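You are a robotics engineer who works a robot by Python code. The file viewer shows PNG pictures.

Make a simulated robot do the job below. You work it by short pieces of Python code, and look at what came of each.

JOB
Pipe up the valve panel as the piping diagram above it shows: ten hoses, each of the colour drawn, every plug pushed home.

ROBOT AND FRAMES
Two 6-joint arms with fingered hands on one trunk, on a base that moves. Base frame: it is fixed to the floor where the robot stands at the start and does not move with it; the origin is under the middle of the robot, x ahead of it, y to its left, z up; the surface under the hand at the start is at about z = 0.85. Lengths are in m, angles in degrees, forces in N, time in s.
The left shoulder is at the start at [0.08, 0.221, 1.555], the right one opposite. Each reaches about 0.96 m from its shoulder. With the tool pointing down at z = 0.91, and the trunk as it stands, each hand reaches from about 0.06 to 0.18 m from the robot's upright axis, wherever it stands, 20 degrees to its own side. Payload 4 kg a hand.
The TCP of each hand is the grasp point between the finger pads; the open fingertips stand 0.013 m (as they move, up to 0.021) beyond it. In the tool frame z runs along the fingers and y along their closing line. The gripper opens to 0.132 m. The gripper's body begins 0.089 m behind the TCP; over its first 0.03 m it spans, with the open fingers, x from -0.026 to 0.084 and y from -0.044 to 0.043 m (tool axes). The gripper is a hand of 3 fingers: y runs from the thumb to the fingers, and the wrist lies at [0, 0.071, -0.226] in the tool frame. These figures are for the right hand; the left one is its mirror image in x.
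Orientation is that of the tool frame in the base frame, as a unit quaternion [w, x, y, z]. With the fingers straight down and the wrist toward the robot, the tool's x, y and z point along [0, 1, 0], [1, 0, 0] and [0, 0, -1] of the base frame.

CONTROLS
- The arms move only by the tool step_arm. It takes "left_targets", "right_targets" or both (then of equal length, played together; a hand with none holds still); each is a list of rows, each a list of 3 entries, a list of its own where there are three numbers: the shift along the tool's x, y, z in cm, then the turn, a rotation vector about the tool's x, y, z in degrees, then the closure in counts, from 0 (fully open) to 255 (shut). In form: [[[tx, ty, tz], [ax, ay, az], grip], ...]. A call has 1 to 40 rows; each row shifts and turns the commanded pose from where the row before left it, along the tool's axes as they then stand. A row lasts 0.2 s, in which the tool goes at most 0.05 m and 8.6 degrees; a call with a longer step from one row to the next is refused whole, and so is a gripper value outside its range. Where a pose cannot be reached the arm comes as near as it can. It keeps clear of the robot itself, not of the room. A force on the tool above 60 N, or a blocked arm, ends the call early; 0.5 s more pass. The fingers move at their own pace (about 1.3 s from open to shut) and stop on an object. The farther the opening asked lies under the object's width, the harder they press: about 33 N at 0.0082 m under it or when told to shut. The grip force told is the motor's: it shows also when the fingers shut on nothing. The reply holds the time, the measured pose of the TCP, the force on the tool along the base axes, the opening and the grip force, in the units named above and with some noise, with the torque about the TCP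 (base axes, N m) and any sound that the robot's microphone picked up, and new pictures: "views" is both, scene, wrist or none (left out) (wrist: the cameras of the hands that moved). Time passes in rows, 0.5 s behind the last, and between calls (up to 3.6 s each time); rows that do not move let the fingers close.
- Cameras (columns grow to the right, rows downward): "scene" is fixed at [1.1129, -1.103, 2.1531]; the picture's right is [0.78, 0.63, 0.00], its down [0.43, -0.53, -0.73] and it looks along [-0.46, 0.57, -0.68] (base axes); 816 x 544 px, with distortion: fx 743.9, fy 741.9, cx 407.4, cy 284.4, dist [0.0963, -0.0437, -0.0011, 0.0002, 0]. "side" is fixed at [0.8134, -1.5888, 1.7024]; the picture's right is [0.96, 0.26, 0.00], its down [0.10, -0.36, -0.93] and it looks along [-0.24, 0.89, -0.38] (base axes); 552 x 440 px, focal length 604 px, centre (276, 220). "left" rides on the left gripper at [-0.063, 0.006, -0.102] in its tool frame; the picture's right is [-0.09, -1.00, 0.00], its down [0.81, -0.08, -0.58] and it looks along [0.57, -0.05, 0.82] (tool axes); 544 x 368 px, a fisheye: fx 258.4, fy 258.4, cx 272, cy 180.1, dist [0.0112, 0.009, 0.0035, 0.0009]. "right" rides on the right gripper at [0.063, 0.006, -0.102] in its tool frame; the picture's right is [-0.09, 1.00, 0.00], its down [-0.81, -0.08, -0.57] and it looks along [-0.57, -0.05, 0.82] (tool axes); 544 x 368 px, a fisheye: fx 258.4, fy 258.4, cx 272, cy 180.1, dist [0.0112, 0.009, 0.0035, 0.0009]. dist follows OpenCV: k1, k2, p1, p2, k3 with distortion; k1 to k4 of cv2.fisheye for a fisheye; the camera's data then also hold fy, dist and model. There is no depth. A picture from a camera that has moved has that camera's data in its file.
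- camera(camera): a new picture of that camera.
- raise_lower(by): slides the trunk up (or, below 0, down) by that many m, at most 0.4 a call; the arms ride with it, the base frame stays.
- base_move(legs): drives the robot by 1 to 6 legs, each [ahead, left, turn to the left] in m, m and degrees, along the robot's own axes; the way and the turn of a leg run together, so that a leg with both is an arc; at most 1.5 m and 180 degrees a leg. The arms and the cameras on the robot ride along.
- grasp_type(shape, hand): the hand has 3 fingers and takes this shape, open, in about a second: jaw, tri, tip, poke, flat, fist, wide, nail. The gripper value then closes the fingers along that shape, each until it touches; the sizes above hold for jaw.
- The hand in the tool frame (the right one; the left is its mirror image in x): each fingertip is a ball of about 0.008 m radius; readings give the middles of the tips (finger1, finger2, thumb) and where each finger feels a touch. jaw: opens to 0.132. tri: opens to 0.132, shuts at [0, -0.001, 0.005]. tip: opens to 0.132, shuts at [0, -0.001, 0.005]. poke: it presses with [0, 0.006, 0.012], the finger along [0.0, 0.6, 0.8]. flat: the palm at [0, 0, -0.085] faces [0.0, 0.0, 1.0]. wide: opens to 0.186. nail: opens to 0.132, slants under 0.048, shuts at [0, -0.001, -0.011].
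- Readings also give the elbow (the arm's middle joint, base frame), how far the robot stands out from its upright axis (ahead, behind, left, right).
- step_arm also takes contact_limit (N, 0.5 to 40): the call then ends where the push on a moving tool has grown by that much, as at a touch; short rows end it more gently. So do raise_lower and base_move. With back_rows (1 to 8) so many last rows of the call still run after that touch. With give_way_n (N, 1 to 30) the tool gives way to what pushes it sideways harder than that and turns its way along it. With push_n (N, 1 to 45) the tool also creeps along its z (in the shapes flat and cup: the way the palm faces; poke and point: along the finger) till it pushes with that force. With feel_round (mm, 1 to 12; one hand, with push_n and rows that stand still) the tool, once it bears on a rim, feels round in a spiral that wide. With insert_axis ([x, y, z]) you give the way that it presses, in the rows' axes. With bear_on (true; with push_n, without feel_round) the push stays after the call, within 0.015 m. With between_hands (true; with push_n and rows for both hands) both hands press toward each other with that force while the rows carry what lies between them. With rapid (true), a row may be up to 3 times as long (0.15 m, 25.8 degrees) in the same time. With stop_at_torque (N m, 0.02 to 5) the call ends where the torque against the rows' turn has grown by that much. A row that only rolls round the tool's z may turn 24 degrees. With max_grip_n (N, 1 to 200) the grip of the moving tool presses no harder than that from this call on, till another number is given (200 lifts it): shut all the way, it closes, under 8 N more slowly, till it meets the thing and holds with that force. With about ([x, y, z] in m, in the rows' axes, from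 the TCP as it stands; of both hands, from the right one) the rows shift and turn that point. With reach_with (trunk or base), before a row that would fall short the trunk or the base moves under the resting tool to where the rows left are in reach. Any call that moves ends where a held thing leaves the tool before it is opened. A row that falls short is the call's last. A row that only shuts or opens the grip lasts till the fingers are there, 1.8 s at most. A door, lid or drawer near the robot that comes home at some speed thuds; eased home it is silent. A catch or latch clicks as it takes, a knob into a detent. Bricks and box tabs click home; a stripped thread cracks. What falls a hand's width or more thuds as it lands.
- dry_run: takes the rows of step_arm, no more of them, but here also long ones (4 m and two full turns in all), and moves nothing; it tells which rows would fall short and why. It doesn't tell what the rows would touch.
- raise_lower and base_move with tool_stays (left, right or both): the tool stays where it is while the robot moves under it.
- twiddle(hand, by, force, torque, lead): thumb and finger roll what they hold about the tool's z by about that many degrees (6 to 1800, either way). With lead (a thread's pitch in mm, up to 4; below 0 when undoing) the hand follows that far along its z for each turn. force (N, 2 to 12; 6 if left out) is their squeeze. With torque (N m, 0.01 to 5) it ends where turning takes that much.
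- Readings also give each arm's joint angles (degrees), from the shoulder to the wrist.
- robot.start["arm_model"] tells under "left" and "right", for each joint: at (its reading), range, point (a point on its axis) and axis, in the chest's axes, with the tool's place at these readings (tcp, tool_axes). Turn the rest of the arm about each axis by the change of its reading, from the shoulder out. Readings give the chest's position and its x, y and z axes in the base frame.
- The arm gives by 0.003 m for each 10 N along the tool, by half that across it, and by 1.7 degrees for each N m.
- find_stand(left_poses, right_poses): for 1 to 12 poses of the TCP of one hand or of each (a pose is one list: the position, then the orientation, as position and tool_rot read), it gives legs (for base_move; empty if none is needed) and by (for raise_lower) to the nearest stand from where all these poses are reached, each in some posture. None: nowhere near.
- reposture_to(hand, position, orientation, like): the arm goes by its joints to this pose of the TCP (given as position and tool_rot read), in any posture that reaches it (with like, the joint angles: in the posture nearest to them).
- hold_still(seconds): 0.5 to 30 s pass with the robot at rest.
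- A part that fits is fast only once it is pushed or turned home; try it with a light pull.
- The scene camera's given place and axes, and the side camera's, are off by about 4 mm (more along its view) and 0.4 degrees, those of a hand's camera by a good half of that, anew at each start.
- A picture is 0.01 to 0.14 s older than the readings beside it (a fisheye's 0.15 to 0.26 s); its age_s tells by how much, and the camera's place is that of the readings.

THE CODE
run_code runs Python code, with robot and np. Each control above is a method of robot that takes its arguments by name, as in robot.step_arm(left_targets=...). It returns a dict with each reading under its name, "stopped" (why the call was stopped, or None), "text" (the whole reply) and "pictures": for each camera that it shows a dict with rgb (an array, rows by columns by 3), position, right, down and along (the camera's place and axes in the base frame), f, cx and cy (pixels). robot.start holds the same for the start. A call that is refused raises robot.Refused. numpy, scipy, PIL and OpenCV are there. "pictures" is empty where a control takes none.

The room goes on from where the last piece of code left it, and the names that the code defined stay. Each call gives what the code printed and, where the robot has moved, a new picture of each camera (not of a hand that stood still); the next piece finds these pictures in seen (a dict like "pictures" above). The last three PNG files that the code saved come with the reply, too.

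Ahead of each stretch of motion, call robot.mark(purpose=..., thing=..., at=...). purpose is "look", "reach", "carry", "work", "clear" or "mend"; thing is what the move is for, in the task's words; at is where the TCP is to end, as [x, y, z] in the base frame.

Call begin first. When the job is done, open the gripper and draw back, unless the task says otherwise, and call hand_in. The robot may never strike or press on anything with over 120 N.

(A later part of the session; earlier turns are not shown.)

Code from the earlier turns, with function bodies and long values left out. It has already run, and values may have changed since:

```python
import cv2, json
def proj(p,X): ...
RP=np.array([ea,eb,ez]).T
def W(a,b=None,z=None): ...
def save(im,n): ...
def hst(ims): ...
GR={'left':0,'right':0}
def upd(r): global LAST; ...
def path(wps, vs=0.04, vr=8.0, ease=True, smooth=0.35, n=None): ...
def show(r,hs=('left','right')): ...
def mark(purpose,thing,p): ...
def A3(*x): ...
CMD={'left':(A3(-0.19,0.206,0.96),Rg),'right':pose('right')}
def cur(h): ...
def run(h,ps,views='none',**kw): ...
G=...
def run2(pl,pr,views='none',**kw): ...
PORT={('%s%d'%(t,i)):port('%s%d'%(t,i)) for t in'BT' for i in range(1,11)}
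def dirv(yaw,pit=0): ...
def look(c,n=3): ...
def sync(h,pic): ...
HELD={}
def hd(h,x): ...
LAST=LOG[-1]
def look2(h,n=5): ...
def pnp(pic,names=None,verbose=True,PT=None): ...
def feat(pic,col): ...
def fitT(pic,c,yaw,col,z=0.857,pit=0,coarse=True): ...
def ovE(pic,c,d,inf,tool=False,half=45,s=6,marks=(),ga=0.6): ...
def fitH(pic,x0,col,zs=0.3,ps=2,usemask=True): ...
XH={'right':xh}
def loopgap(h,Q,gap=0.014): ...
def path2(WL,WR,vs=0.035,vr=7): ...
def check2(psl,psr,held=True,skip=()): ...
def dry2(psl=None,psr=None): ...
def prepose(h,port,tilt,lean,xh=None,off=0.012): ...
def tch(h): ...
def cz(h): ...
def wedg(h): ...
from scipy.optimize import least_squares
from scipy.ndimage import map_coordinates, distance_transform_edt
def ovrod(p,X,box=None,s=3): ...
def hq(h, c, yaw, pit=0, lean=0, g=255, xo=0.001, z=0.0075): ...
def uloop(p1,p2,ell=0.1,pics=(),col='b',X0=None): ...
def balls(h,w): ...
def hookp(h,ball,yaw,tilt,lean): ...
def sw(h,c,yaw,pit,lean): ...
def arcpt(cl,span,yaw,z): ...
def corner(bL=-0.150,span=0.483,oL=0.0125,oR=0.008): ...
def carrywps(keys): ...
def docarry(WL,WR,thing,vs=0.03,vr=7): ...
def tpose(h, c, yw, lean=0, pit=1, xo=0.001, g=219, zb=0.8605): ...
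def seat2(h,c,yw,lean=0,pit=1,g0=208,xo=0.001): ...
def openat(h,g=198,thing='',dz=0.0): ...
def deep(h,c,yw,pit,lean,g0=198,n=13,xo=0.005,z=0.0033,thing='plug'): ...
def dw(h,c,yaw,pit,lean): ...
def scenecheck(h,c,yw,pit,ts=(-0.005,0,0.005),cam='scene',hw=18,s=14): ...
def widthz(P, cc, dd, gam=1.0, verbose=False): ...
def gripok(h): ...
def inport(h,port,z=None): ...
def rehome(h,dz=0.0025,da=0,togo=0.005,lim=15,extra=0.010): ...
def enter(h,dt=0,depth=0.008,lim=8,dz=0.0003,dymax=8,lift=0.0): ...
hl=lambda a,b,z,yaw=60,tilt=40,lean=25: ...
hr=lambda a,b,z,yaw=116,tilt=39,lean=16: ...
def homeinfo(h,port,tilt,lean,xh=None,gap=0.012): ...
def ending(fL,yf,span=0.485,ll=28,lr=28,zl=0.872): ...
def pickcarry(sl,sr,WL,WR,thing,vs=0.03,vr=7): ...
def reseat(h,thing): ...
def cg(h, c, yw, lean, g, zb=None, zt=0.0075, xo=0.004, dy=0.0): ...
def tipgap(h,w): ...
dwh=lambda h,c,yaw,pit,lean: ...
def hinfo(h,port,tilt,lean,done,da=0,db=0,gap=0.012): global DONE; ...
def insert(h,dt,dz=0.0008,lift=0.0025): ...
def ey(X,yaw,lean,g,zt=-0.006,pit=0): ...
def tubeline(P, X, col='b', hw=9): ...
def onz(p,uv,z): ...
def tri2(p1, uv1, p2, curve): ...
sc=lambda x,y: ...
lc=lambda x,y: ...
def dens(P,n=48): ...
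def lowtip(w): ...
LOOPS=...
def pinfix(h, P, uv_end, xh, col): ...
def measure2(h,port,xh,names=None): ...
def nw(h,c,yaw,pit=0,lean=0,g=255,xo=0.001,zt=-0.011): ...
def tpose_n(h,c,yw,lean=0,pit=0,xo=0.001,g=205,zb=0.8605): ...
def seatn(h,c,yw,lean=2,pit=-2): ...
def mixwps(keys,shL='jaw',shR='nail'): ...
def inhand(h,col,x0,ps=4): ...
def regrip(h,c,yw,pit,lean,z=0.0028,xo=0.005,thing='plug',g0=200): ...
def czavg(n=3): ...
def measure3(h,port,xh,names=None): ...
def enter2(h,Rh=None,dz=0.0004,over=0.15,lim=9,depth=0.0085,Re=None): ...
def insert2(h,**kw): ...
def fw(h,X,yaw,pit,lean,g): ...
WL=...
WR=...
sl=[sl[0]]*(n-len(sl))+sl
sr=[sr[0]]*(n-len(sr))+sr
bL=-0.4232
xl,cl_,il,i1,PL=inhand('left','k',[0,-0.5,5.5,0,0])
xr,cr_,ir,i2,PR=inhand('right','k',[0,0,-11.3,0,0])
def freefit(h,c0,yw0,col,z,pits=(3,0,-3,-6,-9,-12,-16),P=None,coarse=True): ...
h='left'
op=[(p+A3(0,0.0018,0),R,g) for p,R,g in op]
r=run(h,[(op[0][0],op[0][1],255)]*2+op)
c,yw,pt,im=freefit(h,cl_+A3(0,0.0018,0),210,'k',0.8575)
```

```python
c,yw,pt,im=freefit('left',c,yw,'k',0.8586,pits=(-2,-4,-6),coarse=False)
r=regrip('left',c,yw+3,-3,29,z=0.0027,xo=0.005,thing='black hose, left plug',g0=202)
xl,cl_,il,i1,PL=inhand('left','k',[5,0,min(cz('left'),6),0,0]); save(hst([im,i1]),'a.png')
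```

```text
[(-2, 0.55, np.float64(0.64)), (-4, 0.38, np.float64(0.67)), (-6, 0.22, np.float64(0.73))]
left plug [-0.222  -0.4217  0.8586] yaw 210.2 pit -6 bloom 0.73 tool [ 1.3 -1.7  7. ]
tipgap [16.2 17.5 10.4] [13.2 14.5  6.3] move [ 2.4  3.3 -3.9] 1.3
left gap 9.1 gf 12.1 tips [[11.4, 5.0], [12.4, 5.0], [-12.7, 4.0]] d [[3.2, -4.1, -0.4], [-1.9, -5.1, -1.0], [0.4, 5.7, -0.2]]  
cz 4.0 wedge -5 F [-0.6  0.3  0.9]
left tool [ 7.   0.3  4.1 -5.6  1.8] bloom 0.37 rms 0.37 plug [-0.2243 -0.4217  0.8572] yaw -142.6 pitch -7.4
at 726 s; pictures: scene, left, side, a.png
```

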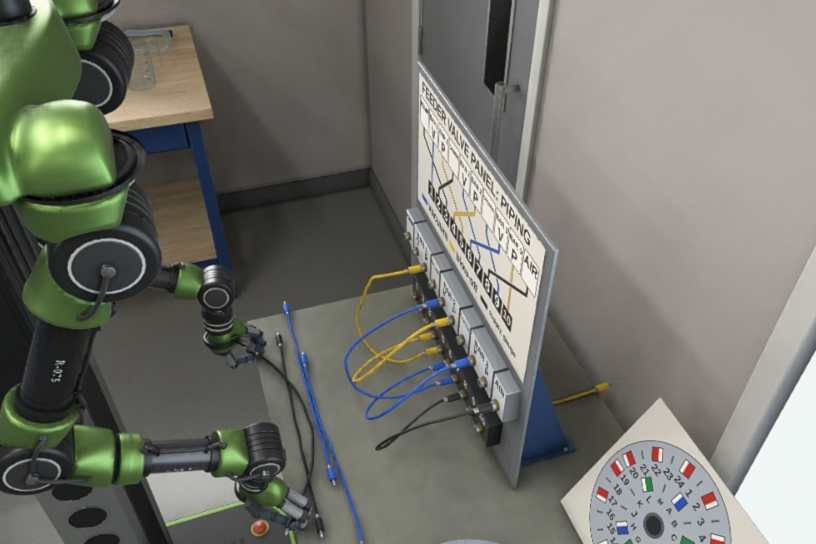

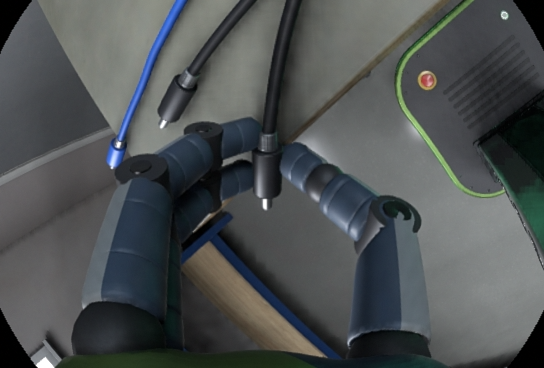

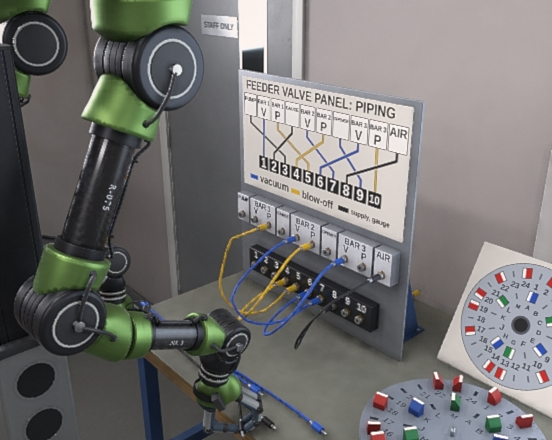

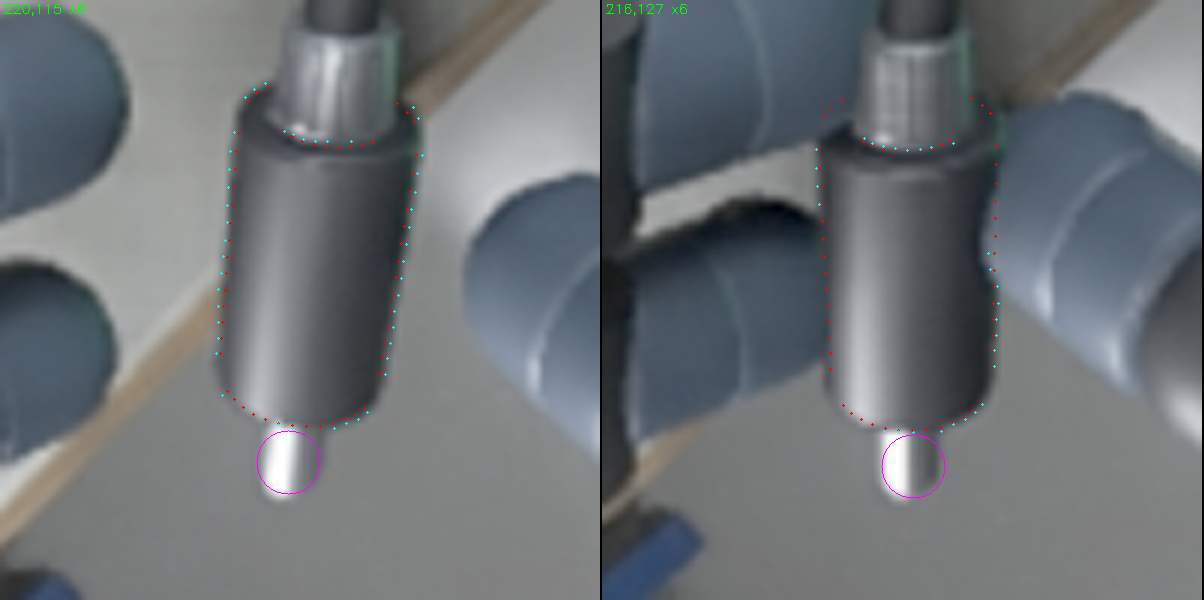

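```python
XH['left']=xl.copy(); HELD['left']=hd('left',xl)
h='right'; op=openat(h,196,'black hose, right plug',dz=0.001); p,R,_=op[-1]
w=hq(h,cr_-A3(0,0,0.0015),-33.5,-2,28,196,0.005,0.009)
r=run(h,op+path([op[-1],w],vs=0.008,ease=False)); print('left',cz('left'),wedg('left')); r=upd(robot.grasp_type(shape='jaw',hand=h)); GR[h]=0; print('left',cz('left'),wedg('left'))
r=run(h,[(w[0],w[1],198)]); show(r,(h,)); print('left',cz('left'),wedg('left'))
c,yw,pt,im=freefit(h,cr_,-35,'k',0.857); save(im,'a.png')
```

```text
left 4.475 2.7528362585599258
left 4.1 -1.3083690312502787
right p [ 0.218  -0.4253  0.8651] F [-0.1681 -0.1083 -0.1   ] M [0. 0. 0.] gap 0.0292 gf 0.1 q [ -9.9 -37.4 104.8   9.8 -75.   39.9]
t 732.3 chest [-0.0022 -0.65    1.5847] {'stopped': None, 'left_mean force': [0.12, 0.08, -0.11], 'left_touch': [[-0.0087, 0.0068, 0.005], [0.0115, 0.0073, 0.0039], [-0.0006, -0.0066, 0.0041]], 'right_mean force': [-0.02, 0.01, 0.11], "right joints allow a turn about the tool's z of": [40.0, -220.0]}
left 4.275 1.1535980415493827
[(3, 0.75, np.float64(-1.19)), (0, 0.69, np.float64(-0.46)), (-3, 0.47, np.float64(-0.06)), (-6, 0.22, np.float64(0.3)), (-9, 0.31, np.float64(0.71)), (-12, 0.62, np.float64(1.06)), (-16, 0.83, np.float64(2.1))]
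right plug [ 0.2269 -0.4262  0.857 ] yaw -34.1 pit -6 bloom 0.3 tool [-6.4  0.9  8.7]
at 732 s; pictures: scene, right, side, a.png
```

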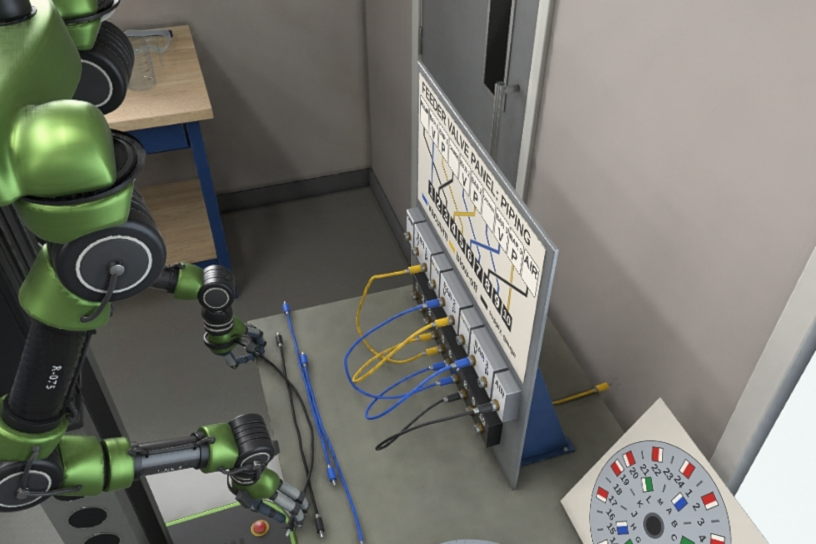

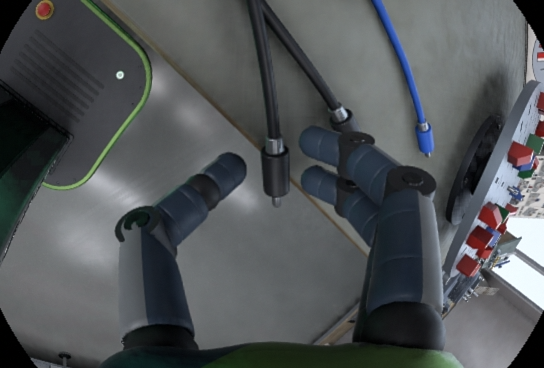

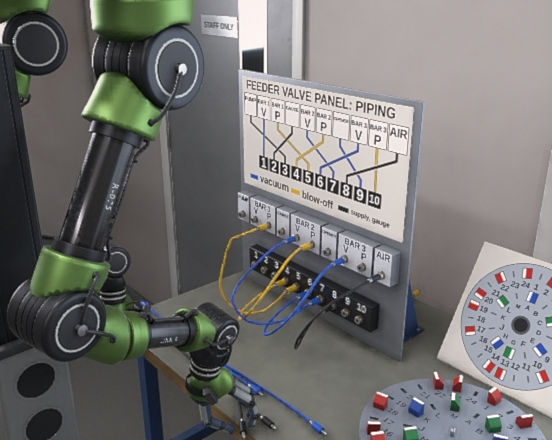

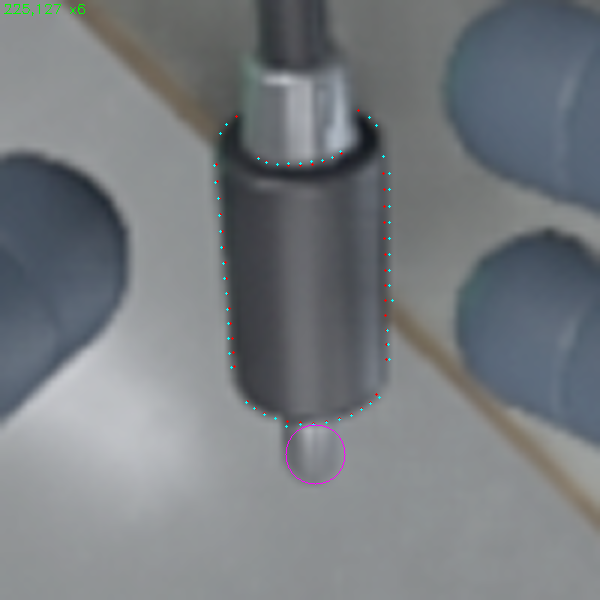

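```python
r=regrip('right',c,yw+3,-2.5,28,z=0.0017,xo=0.0045,thing='black hose, right plug')
xr,cr_,ir,i2,PR=inhand('right','k',[-5,0,min(cz('right'),6),0,0])
if gripok('right'):
    h='left'; xl,cl_,il,i1,PL=inhand('left','k',[7,0.3,4.2,-5.6,1.8]); sync(h,PL); p0,R0=CMD[h]
    mark('reach','black hose, left plug: deeper grip',p0); r=run(h,[(p0,R0,216),(p0,R0,206),(p0,R0,206)]); print('right',cz('right'),wedg('right'))
    c,yw,pt,im=freefit(h,cl_,213,'k',cl_[2],pits=(-2,-4,-6,-8,-11),coarse=False); save(hst([i2,im]),'a.png')
```

```text
tipgap [14.7 13.7 15.8] [11.6 10.6 10.8] move [ 4.1  3.  -5.3] 2.4
right gap 14.2 gf 12.8 tips [[12.5, 3.3], [11.5, 5.0], [-12.4, 2.2]] d [[-2.6, -5.3, -0.3], [0.5, -3.8, -1.4], [-1.8, 6.5, 1.4]]  
cz 3.4 wedge 0 F [ 0.2 -0.1 -0.5]
right tool [-7.4 -0.4  3.5 -5.7  2.1] bloom 0.46 rms 0.3 plug [ 0.2299 -0.4252  0.8558] yaw -35.1 pitch -6.8
left tool [ 7.4  0.6  4.2 -6.3 -0.5] bloom 0.08 rms 0.46 plug [-0.2248 -0.4215  0.8572] yaw -140.8 pitch -5.7
right 2.825 -3.9264725820850663
[(-2, 0.57, np.float64(0.68)), (-4, 0.4, np.float64(0.72)), (-6, 0.25, np.float64(0.79)), (-8, 0.26, np.float64(0.9)), (-11, 0.54, np.float64(0.99))]
left plug [-0.2254 -0.42    0.8572] yaw 210.9 pit -6 bloom 0.79 tool [7.  2.  5.1]
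at 736 s; pictures: scene, right, left, side, a.png
```

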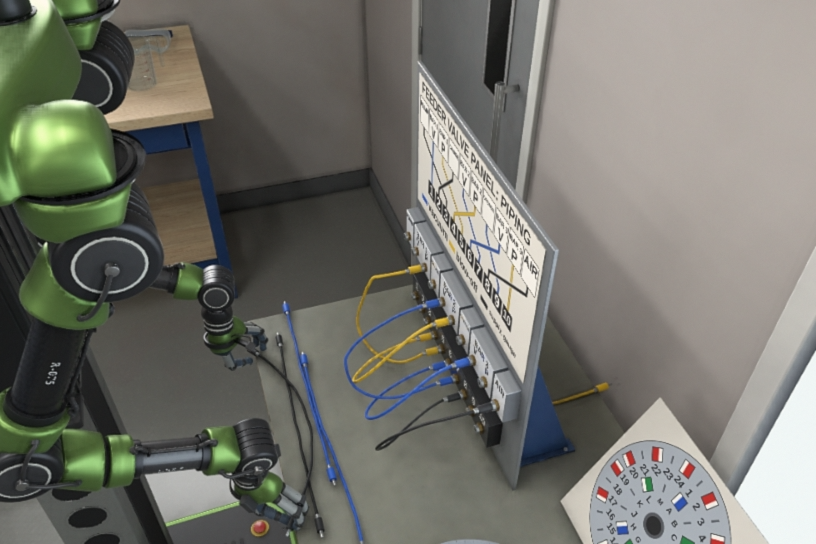

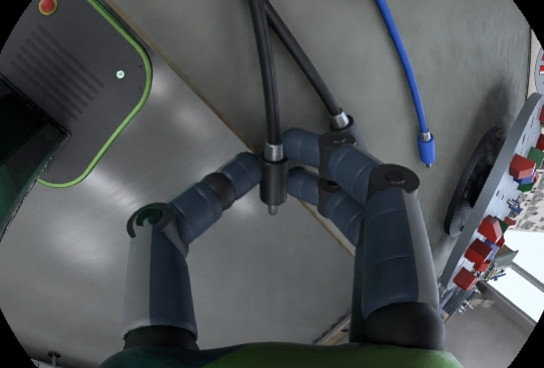

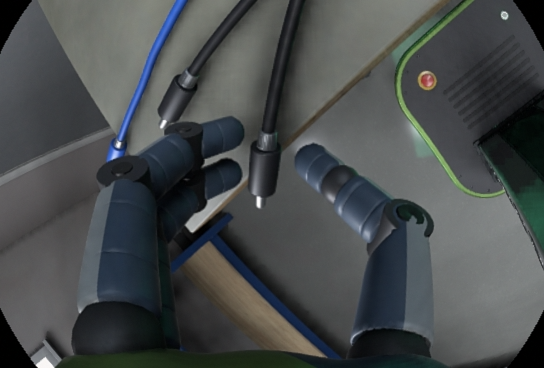

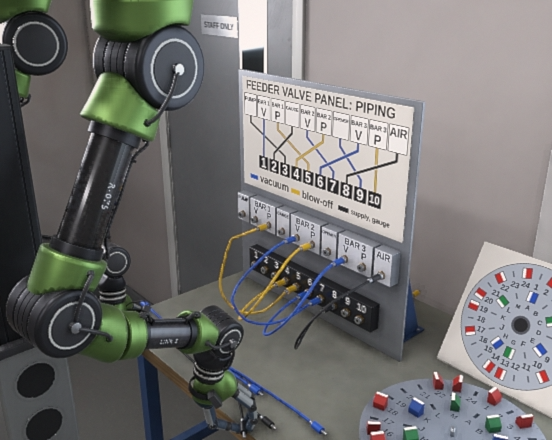

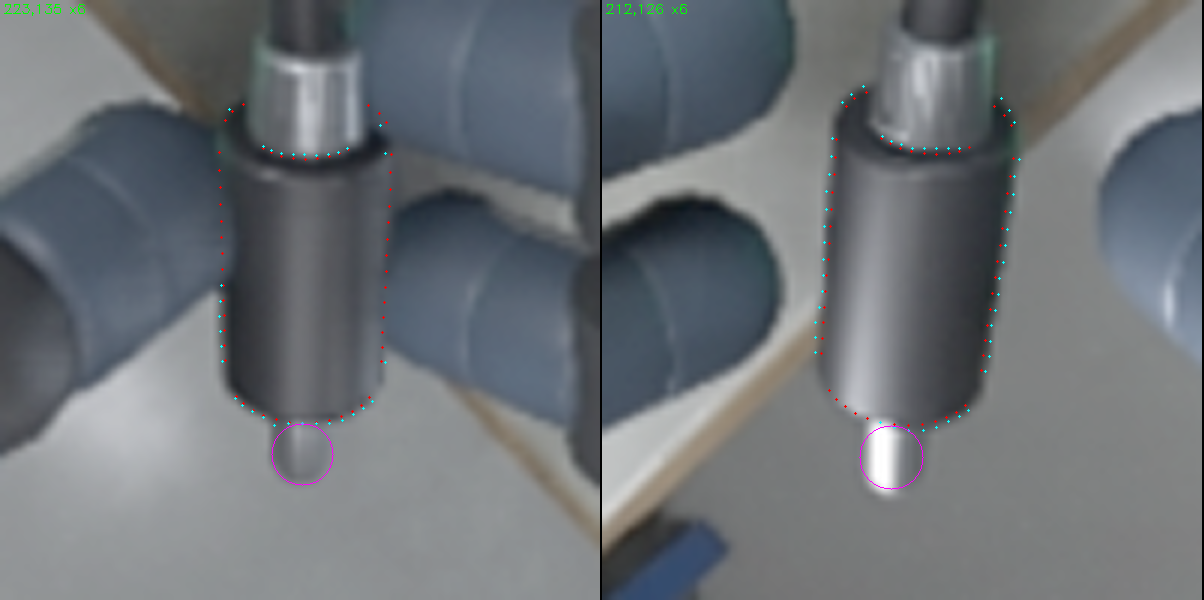

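```python
XH['right']=xr.copy(); XH['right'][2]=3.2; HELD['right']=hd('right',XH['right'])
r=regrip('left',c+A3(0.0003,-0.0005,0),yw+1,-0.5,29,z=0.0027,xo=0.0048,thing='black hose, left plug',g0=202)
xl,cl_,il,i1,PL=inhand('left','k',[5,0,min(cz('left'),6),0,0]); save(i1,'a.png'); czavg(2)
```

```text
tipgap [15.2 15.4  9.8] [12.2 12.4  5.3] move [-3.4  1.4 -1. ] 3.1
left gap 14.2 gf 12.8 tips [[13.5, 3.7], [12.3, 3.6], [-12.3, 3.7]] d [[4.5, -4.8, -0.3], [-0.8, -5.1, -0.4], [0.5, 6.4, -0.6]]  
cz 3.2 wedge -5 F [ 0.4  0.1 -0.6]
left tool [ 6.   1.2  3.2 -7.3  2.5] bloom 0.44 rms 0.36 plug [-0.2271 -0.4174  0.8584] yaw -143.0 pitch -6.3
left [ 3.2 -4.1] [[3.2, -4.9], [3.3, -3.4]]
right [3.3 0. ] [[3.2, -0.6], [3.4, 0.6]]
at 740 s; pictures: scene, left, side, a.png
```

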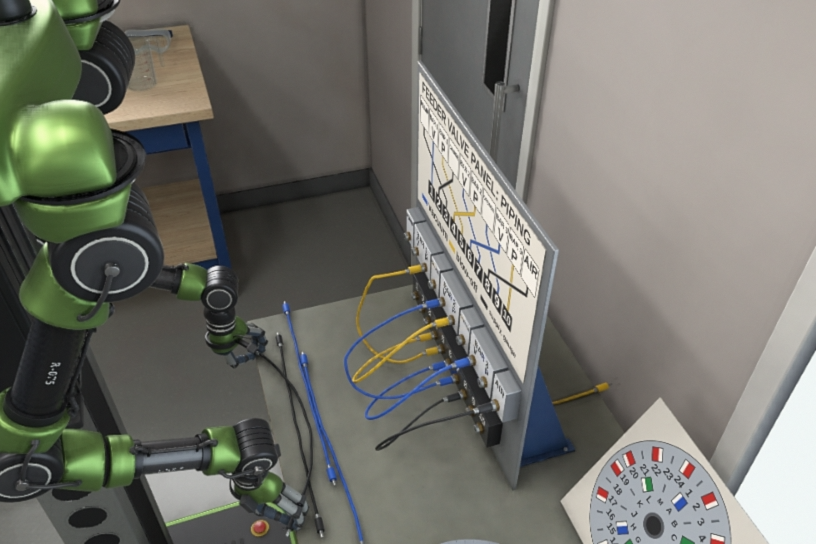

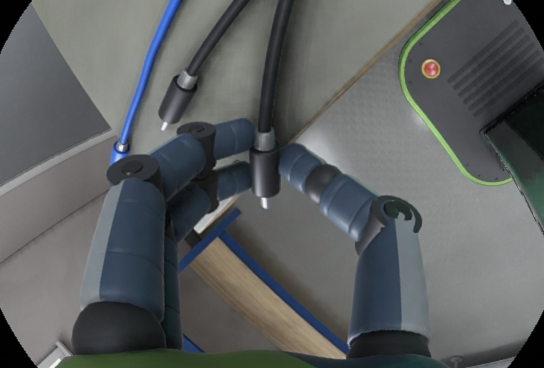

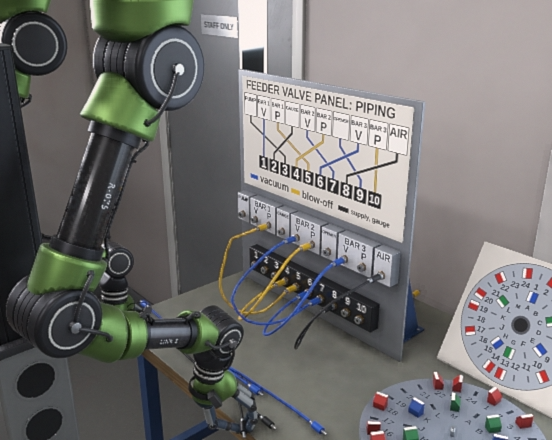

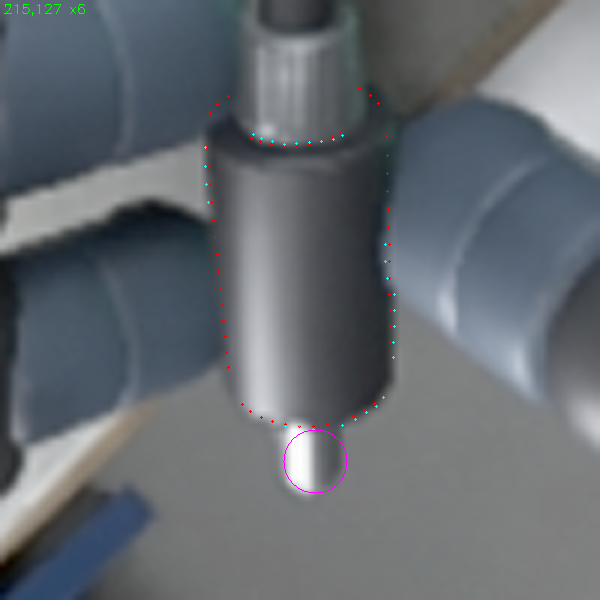

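```python
XH['left']=xl.copy(); HELD['left']=hd('left',xl)
S1=look('scene',5); D1=look('side',5)
def refit(k,pics,col,w=1.0,sm=30):
    # smooth deformation of a stored loop onto the pictures; ends stay
    X=LOOPS[k]; n=len(X); u=np.linspace(0,1,n); B=np.array([np.sin(np.pi*j*u) for j in (1,2,3,4)]).T; DT=[]
    for p in pics:
        f=cv2.GaussianBlur(feat(p,col).astype(np.float32),(0,0),0.8); m=f>dict(b=38,y=45,k=-75)[col]
        DT.append(cv2.GaussianBlur((distance_transform_edt(~m)-np.minimum(distance_transform_edt(m),3)+3).astype(np.float32),(0,0),1.0))
    L0=np.linalg.norm(np.diff(X,axis=0),axis=1)
    def f(x):
        Y=X+B@x.reshape(4,3); r=[x*sm,(np.linalg.norm(np.diff(Y,axis=0),axis=1)-L0)*600]
        for p,dt in zip(pics,DT):
            uv=proj(p,W(Y)); r.append(w*5*np.tanh(map_coordinates(dt,[uv[:,1],uv[:,0]],order=1,mode='nearest')/9))
        return np.concatenate(r)
    o=least_squares(f,np.zeros(12),x_scale=0.01); return X+B@o.x.reshape(4,3)
LOOPS['h3']=refit('h3',[S1,D1],'y'); print(np.round(LOOPS['h3'][::5],3))
save(hst([ovrod(S1,LOOPS['h3'][::2],s=5),ovrod(D1,LOOPS['h3'][::2],s=5)]),'o.png')
for ln in (34,38,42,46): print(ln,homeinfo('left','B3',6.5,ln,XH['left']),homeinfo('left','B3',6.5,ln,XH['left'],0.024)[1])
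```

```text
[[-0.145 -0.075  1.074]
 [-0.16  -0.116  1.065]
 [-0.167 -0.144  1.048]
 [-0.171 -0.16   1.017]
 [-0.173 -0.17   0.983]
 [-0.17  -0.182  0.951]
 [-0.161 -0.182  0.918]
 [-0.14  -0.176  0.889]
 [-0.11  -0.156  0.871]
 [-0.082 -0.131  0.87 ]
 [-0.058 -0.108  0.884]
 [-0.039 -0.09   0.909]]
34 (41, (0.0018, 'flange', 'T2'), (-0.0, 'cam', 'h3')) (0.0018, 'flange', 'T2')
38 (42, (0.003, 'flange', 'T2'), (0.004, 'cam', 'h3')) (0.003, 'flange', 'T2')
42 (44, (0.0052, 'flange', 'T2'), (0.006, 'cam', 'h3')) (0.0052, 'flange', 'T2')
46 (45, (0.0075, 'flange', 'T2'), (0.009, 'cam', 'h3')) (0.0075, 'flange', 'T2')
at 740 s; pictures: o.png
```

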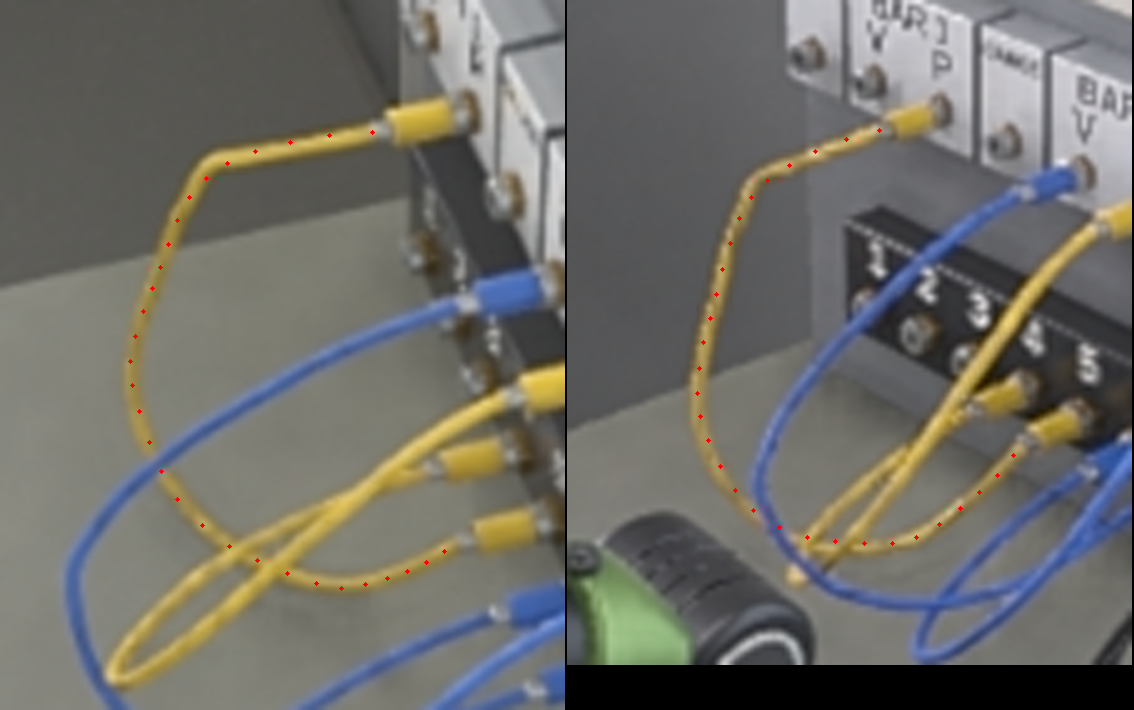

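```python
WL=[cur('left'),dw('left',(-0.228,-0.412,0.89),208,2,29),dw('left',(-0.25,-0.345,0.935),165,7,30),dw('left',(-0.262,-0.235,0.95),118,9,35),dw('left',(-0.235,-0.135,0.945),95,8,41),dw('left',(-0.17,-0.101,0.938),90,7,43),prepose('left','B3',6.3,43)]
WR=[cur('right'),dw('right',(0.226,-0.420,0.89),-30,2,28),dw('right',(0.185,-0.385,0.95),-10,8,30),dw('right',(0.13,-0.35,0.985),5,11,33),dw('right',(0.085,-0.335,1.0),12,12,35),dw('right',(0.065,-0.33,1.0),15,12,36),dw('right',(0.06,-0.33,1.0),15,12,36)]
pl,pr=path2(WL,WR,vs=0.028,vr=7); ol,orr=check2(pl,pr); print(len(pl),dry2(pl,pr)); print(np.round(orr['m']),np.round(ol['m']))
print([loopgap('left',[q])[:3] for q in ol['Q'][-10:]])
```

```text
left n 28 ikerr 0.0000 margin 24.0@6 [ -4. -34. 114.  -5. -91.   6.] maxstep 9 clear 0.019 tip-B4@27 end [ -0.  13.  69.   3. -73. -92.]
right n 28 ikerr 0.0000 margin 8.3@20 [ -46.  -24.  119.   -7. -107.   34.] maxstep 5 clear 0.086 hand-table@0 end [ -50.  -21.  117.   -8. -106.   34.]
arms ((np.float64(0.096), 'elbow', 'wrist'), 27) loops (-0.009, 'cam', 'h3', 27, array([-0.172, -0.166,  0.996])) (0.082, 'tip', 'h6', 27, array([ 0.019, -0.235,  0.977]))
span [0.458 0.457 0.449 0.438 0.428 0.417 0.401 0.377 0.33  0.313] max 0.458
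left row max 2.8 cm 6.9 deg; right row max 1.9 cm 3.4 deg; 
dry: every row is in reach
28 True
[30. 30. 29. 27. 25. 23. 21. 20. 18. 17. 16. 15. 14. 13. 12. 12. 11. 10.  9.  9.  8.  8.  9.  9.  9.  9.  9.  9.] [30. 30. 30. 27. 26. 24. 24. 24. 24. 25. 26. 27. 28. 30. 31. 32. 33. 33. 33. 34. 35. 35. 36. 37. 38. 40. 42. 42.]
[(0.062, 'finger', 'h3'), (0.05, 'finger', 'h3'), (0.042, 'finger', 'h3'), (0.038, 'finger', 'h3'), (0.029, 'finger', 'h3'), (0.023, 'finger', 'h3'), (0.025, 'finger', 'h3'), (0.014, 'cam', 'h3'), (-0.002, 'cam', 'h3'), (-0.009, 'cam', 'h3')]
at 740 s; pictures: scene, side
```

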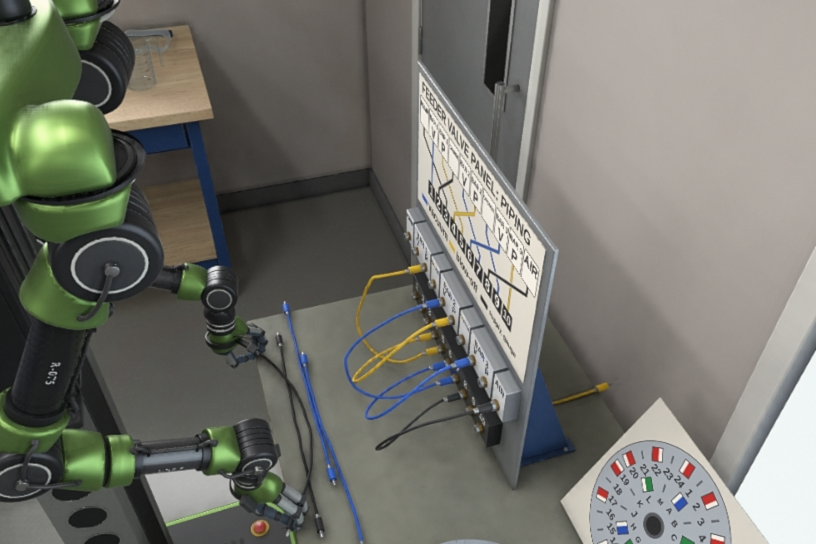

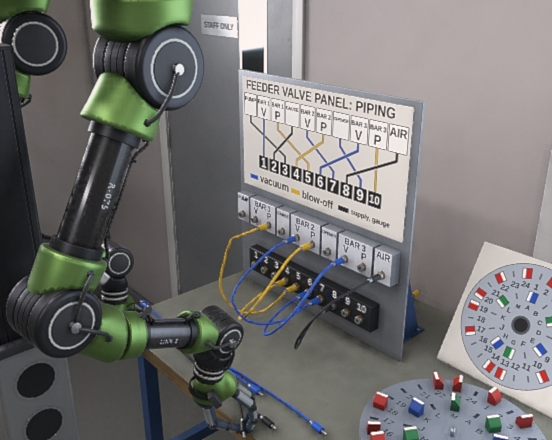

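```python
mark('carry','black hose, plug to port 3',pl[-1][0]); r=run2(pl,pr,views='wrist'); show(r); tch('left'); tch('right'); print([(round(cz(h),1),round(wedg(h))) for h in('left','right')])
```

```text
left p [-0.1182 -0.0851  0.9306] F [-0.0486  0.4446  0.3   ] M [-0.0114 -0.0192 -0.02  ] gap 0.0139 gf 13.3 q [ -0.2  12.3  69.8   3.3 -72.8 -92.2]
right p [ 0.0544 -0.3316  1.0031] F [-0.1382  0.0299  0.    ] M [ 0.0078 -0.0306 -0.02  ] gap 0.0142 gf 13.1 q [ -51.1  -21.2  117.8   -7.3 -107.    35. ]
t 746.5 chest [-0.0027 -0.6465  1.5853] {'stopped': None, 'left_touch': [[-0.008, 0.0093, 0.0041], [0.0111, 0.0071, 0.0024], [0.0009, -0.0062, 0.0043]], 'right_touch': [[0.0098, 0.0065, 0.0023], [-0.0101, 0.0065, 0.004], [-0.0024, -0.0063, 0.003]], "left joints allow a turn about the tool's z of": [60.0, -100.0], "right joints allow a turn about the tool's z of": [120.0, -30.0]}
left gap 13.9 gf 13.3 tips [[13.5, 3.7], [12.3, 3.6], [-12.3, 3.7]] d [[4.2, -4.2, 0.4], [-0.9, -5.2, -1.2], [0.8, 6.1, 0.6]]  
right gap 14.2 gf 13.1 tips [[12.5, 3.3], [11.5, 5.0], [-12.4, 2.2]] d [[-2.6, -6.0, -1.0], [2.1, -5.0, -1.0], [-2.4, 6.1, 0.8]]  
[(3.8, 1), (3.1, -1)]
at 747 s; pictures: scene, right, left, side
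```

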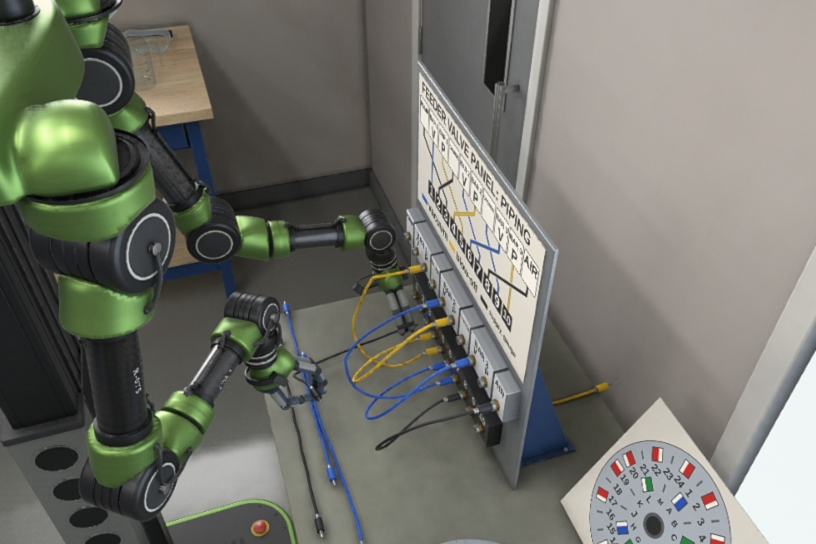

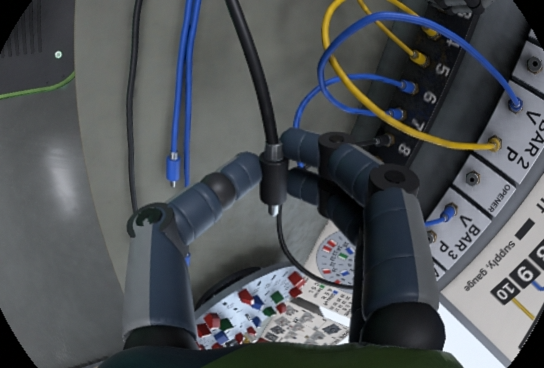

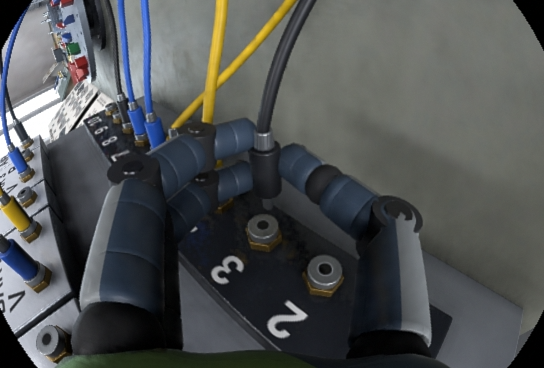

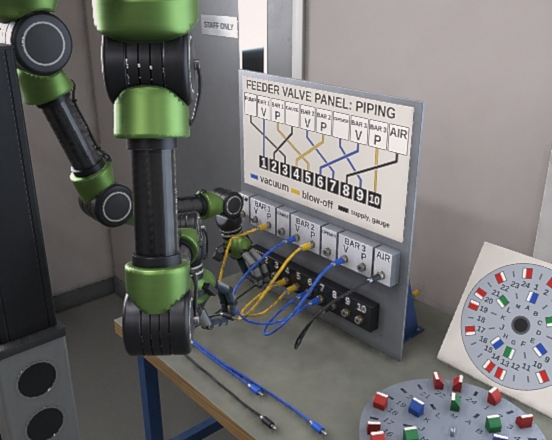

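```python
xl2,_,_,i1,_=inhand('left','k',XH['left'],ps=2); save(i1,'b.png'); e=measure3('left','B3',XH['left'])
```

```text
left tool [ 6.   1.   3.1 -7.9  3.2] bloom 0.93 rms 0.26 plug [-0.1148 -0.0796  0.9298] yaw 91.9 pitch 1.6
pnp [-0.5  1.1 -2.1] [-0.04 -0.12  0.05] sd [0.3 0.7 0.6] {'B2': (-0.1, -0.0), 'B3': (0.1, -0.0), 'T7': (-0.0, 0.0)}
held [ 6.   1.2  3.2 -7.3  2.5] tip-hole [ -0.5 -11.3  -4.5] yaw 92.0 pitch 2.4 tilt 5.7
at 747 s; pictures: b.png, a.png
```

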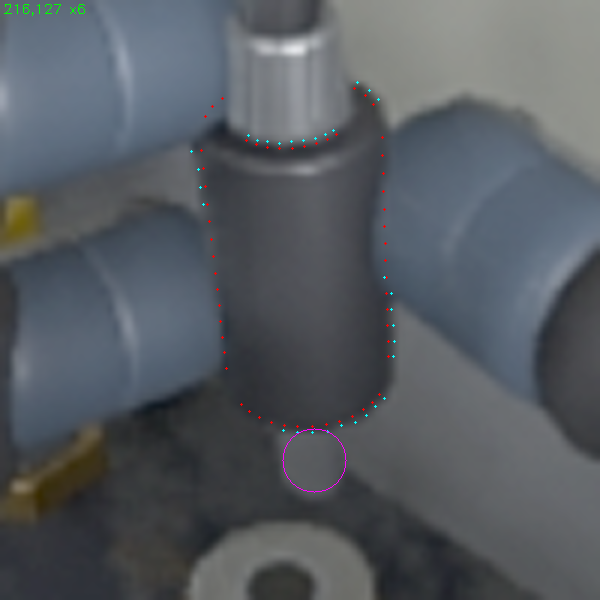

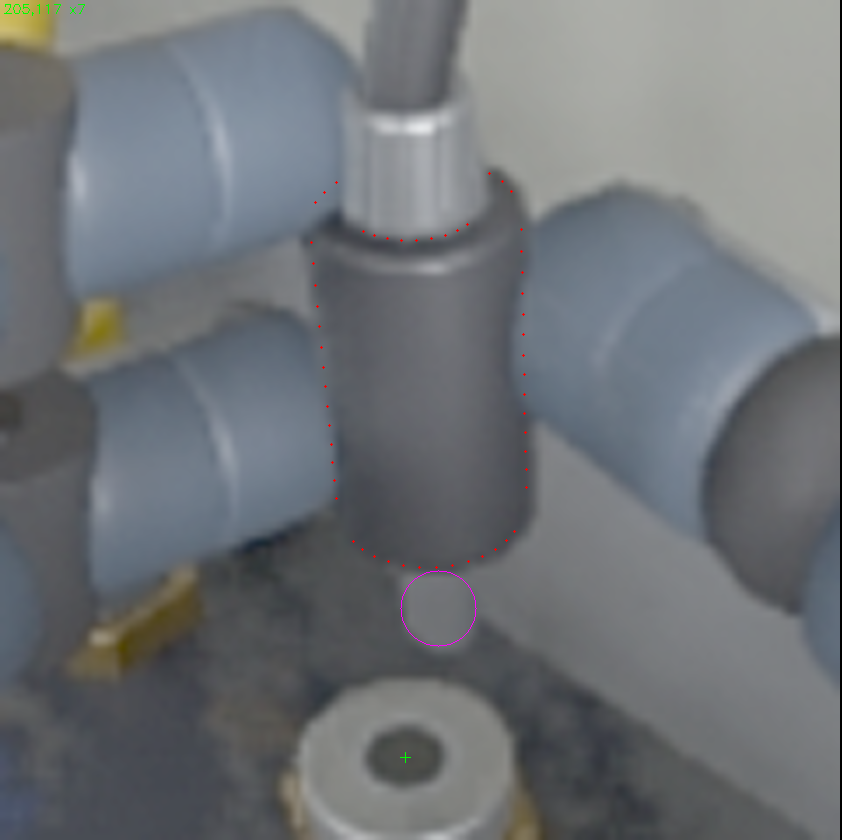

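```python
e=measure3('left','B3',[6.2,1.1,3.3,-7.7,2.3]); r=insert2('left',up=0.0008)
```

```text
pnp [-0.5  1.1 -2.1] [-0.04 -0.12  0.05] sd [0.3 0.7 0.6] {'B2': (-0.1, -0.0), 'B3': (0.1, -0.0), 'T7': (-0.0, 0.1)}
held [ 6.2  1.1  3.3 -7.7  2.3] tip-hole [ -0.6 -11.1  -4.6] yaw 92.5 pitch 2.3 tilt 5.7
grip shift [-1.6  0.   1.3]
enter: depth 4.3 F [ 1.3 -7.2 -0.1] M [-0.   -0.04 -0.05]  None
left gap 13.9 gf 16.1 tips [[13.5, 3.7], [12.3, 3.6], [-11.9, 1.3]] d [[3.8, -4.4, 0.9], [-1.3, -5.3, -0.5], [1.1, 5.7, 1.8]]  
cz 3.5 wedge 10
home: depth 4.9 F [ 1.8 -8.6  1.1] M [ 0.09 -0.04 -0.03] stopped HEARD None
left gap 0.0136 gf 19.8 touch [[-0.0074, 0.0094, 0.0043], [0.0117, 0.0085, 0.0032], [0.0009, -0.0056, 0.0037]] [-5, -6, 13]
['T3', 'B5', 'B6', 'T8', 'B4', 'T6', 'B7', 'T5', 'B8', 'T10']
at 751 s; pictures: scene, left, side, a.png
```

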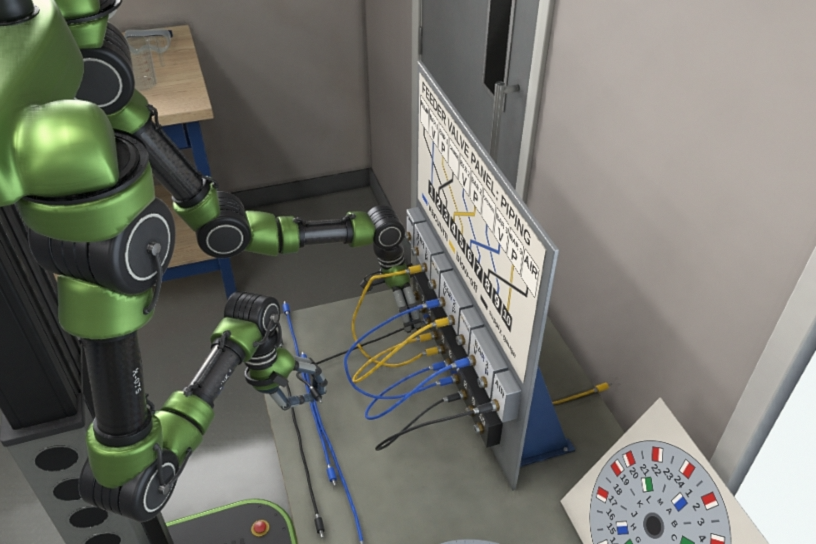

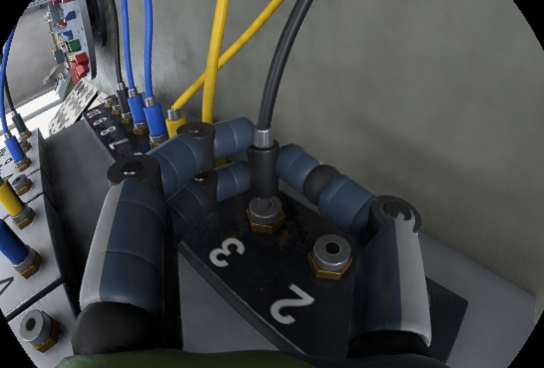

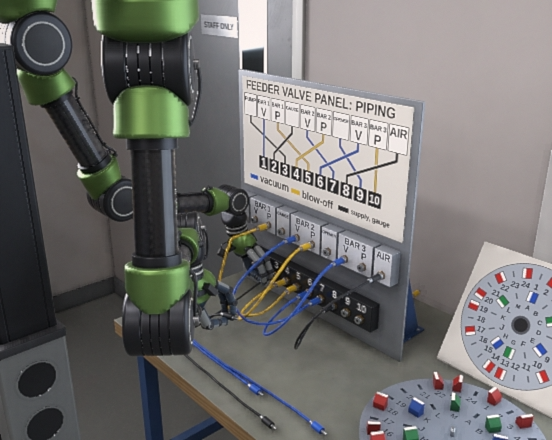

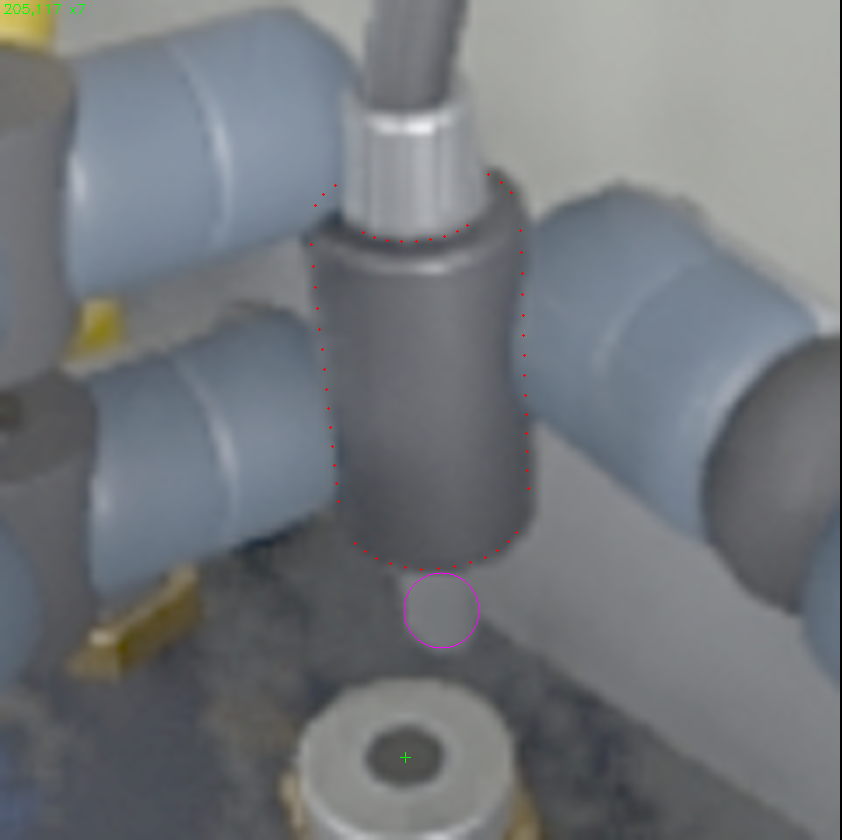

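```python
h='left'; P=look2(h,7); upd(robot.hold_still(seconds=0.8)); print(np.array(LAST['left_mean force'])@RP,np.array(LAST['left_moment'])@RP)
Pp=pnp(P,['B2','T7','B1']); pp_,Rp_=Pp['tcp']; xh,inf=fitH(P,XH[h],'k',ps=3); cc,dd=hd(h,xh); d=Rp_@dd
print(np.round(xh,1),'tip-hole',np.round((pp_+Rp_@(cc+0.026*dd)-PORT['B3'])*1000,1),np.degrees(np.arctan2(d[1],d[0])),np.degrees(np.arcsin(d[2])))
save(ovE(Pp,pp_+Rp_@cc,d,None,half=50,s=9,marks=[PORT['B3']],ga=0.45),'a.png')
```

```text
[ 1.294  -6.6967  0.74  ] [ 0.0697  0.0211 -0.01  ]
pnp [ 0.4 -0.7 -0.4] [-0.05 -0.14  0.06] sd [0.3 0.9 0.9] {'B2': (0.0, -0.0), 'T7': (-0.0, 0.0)}
[ 5.6  2.3  3.2 -4.7 -0.3] tip-hole [-0.   1.8  1.6] 91.43650293805257 5.342230632880761
at 751 s; pictures: scene, side, a.png
```

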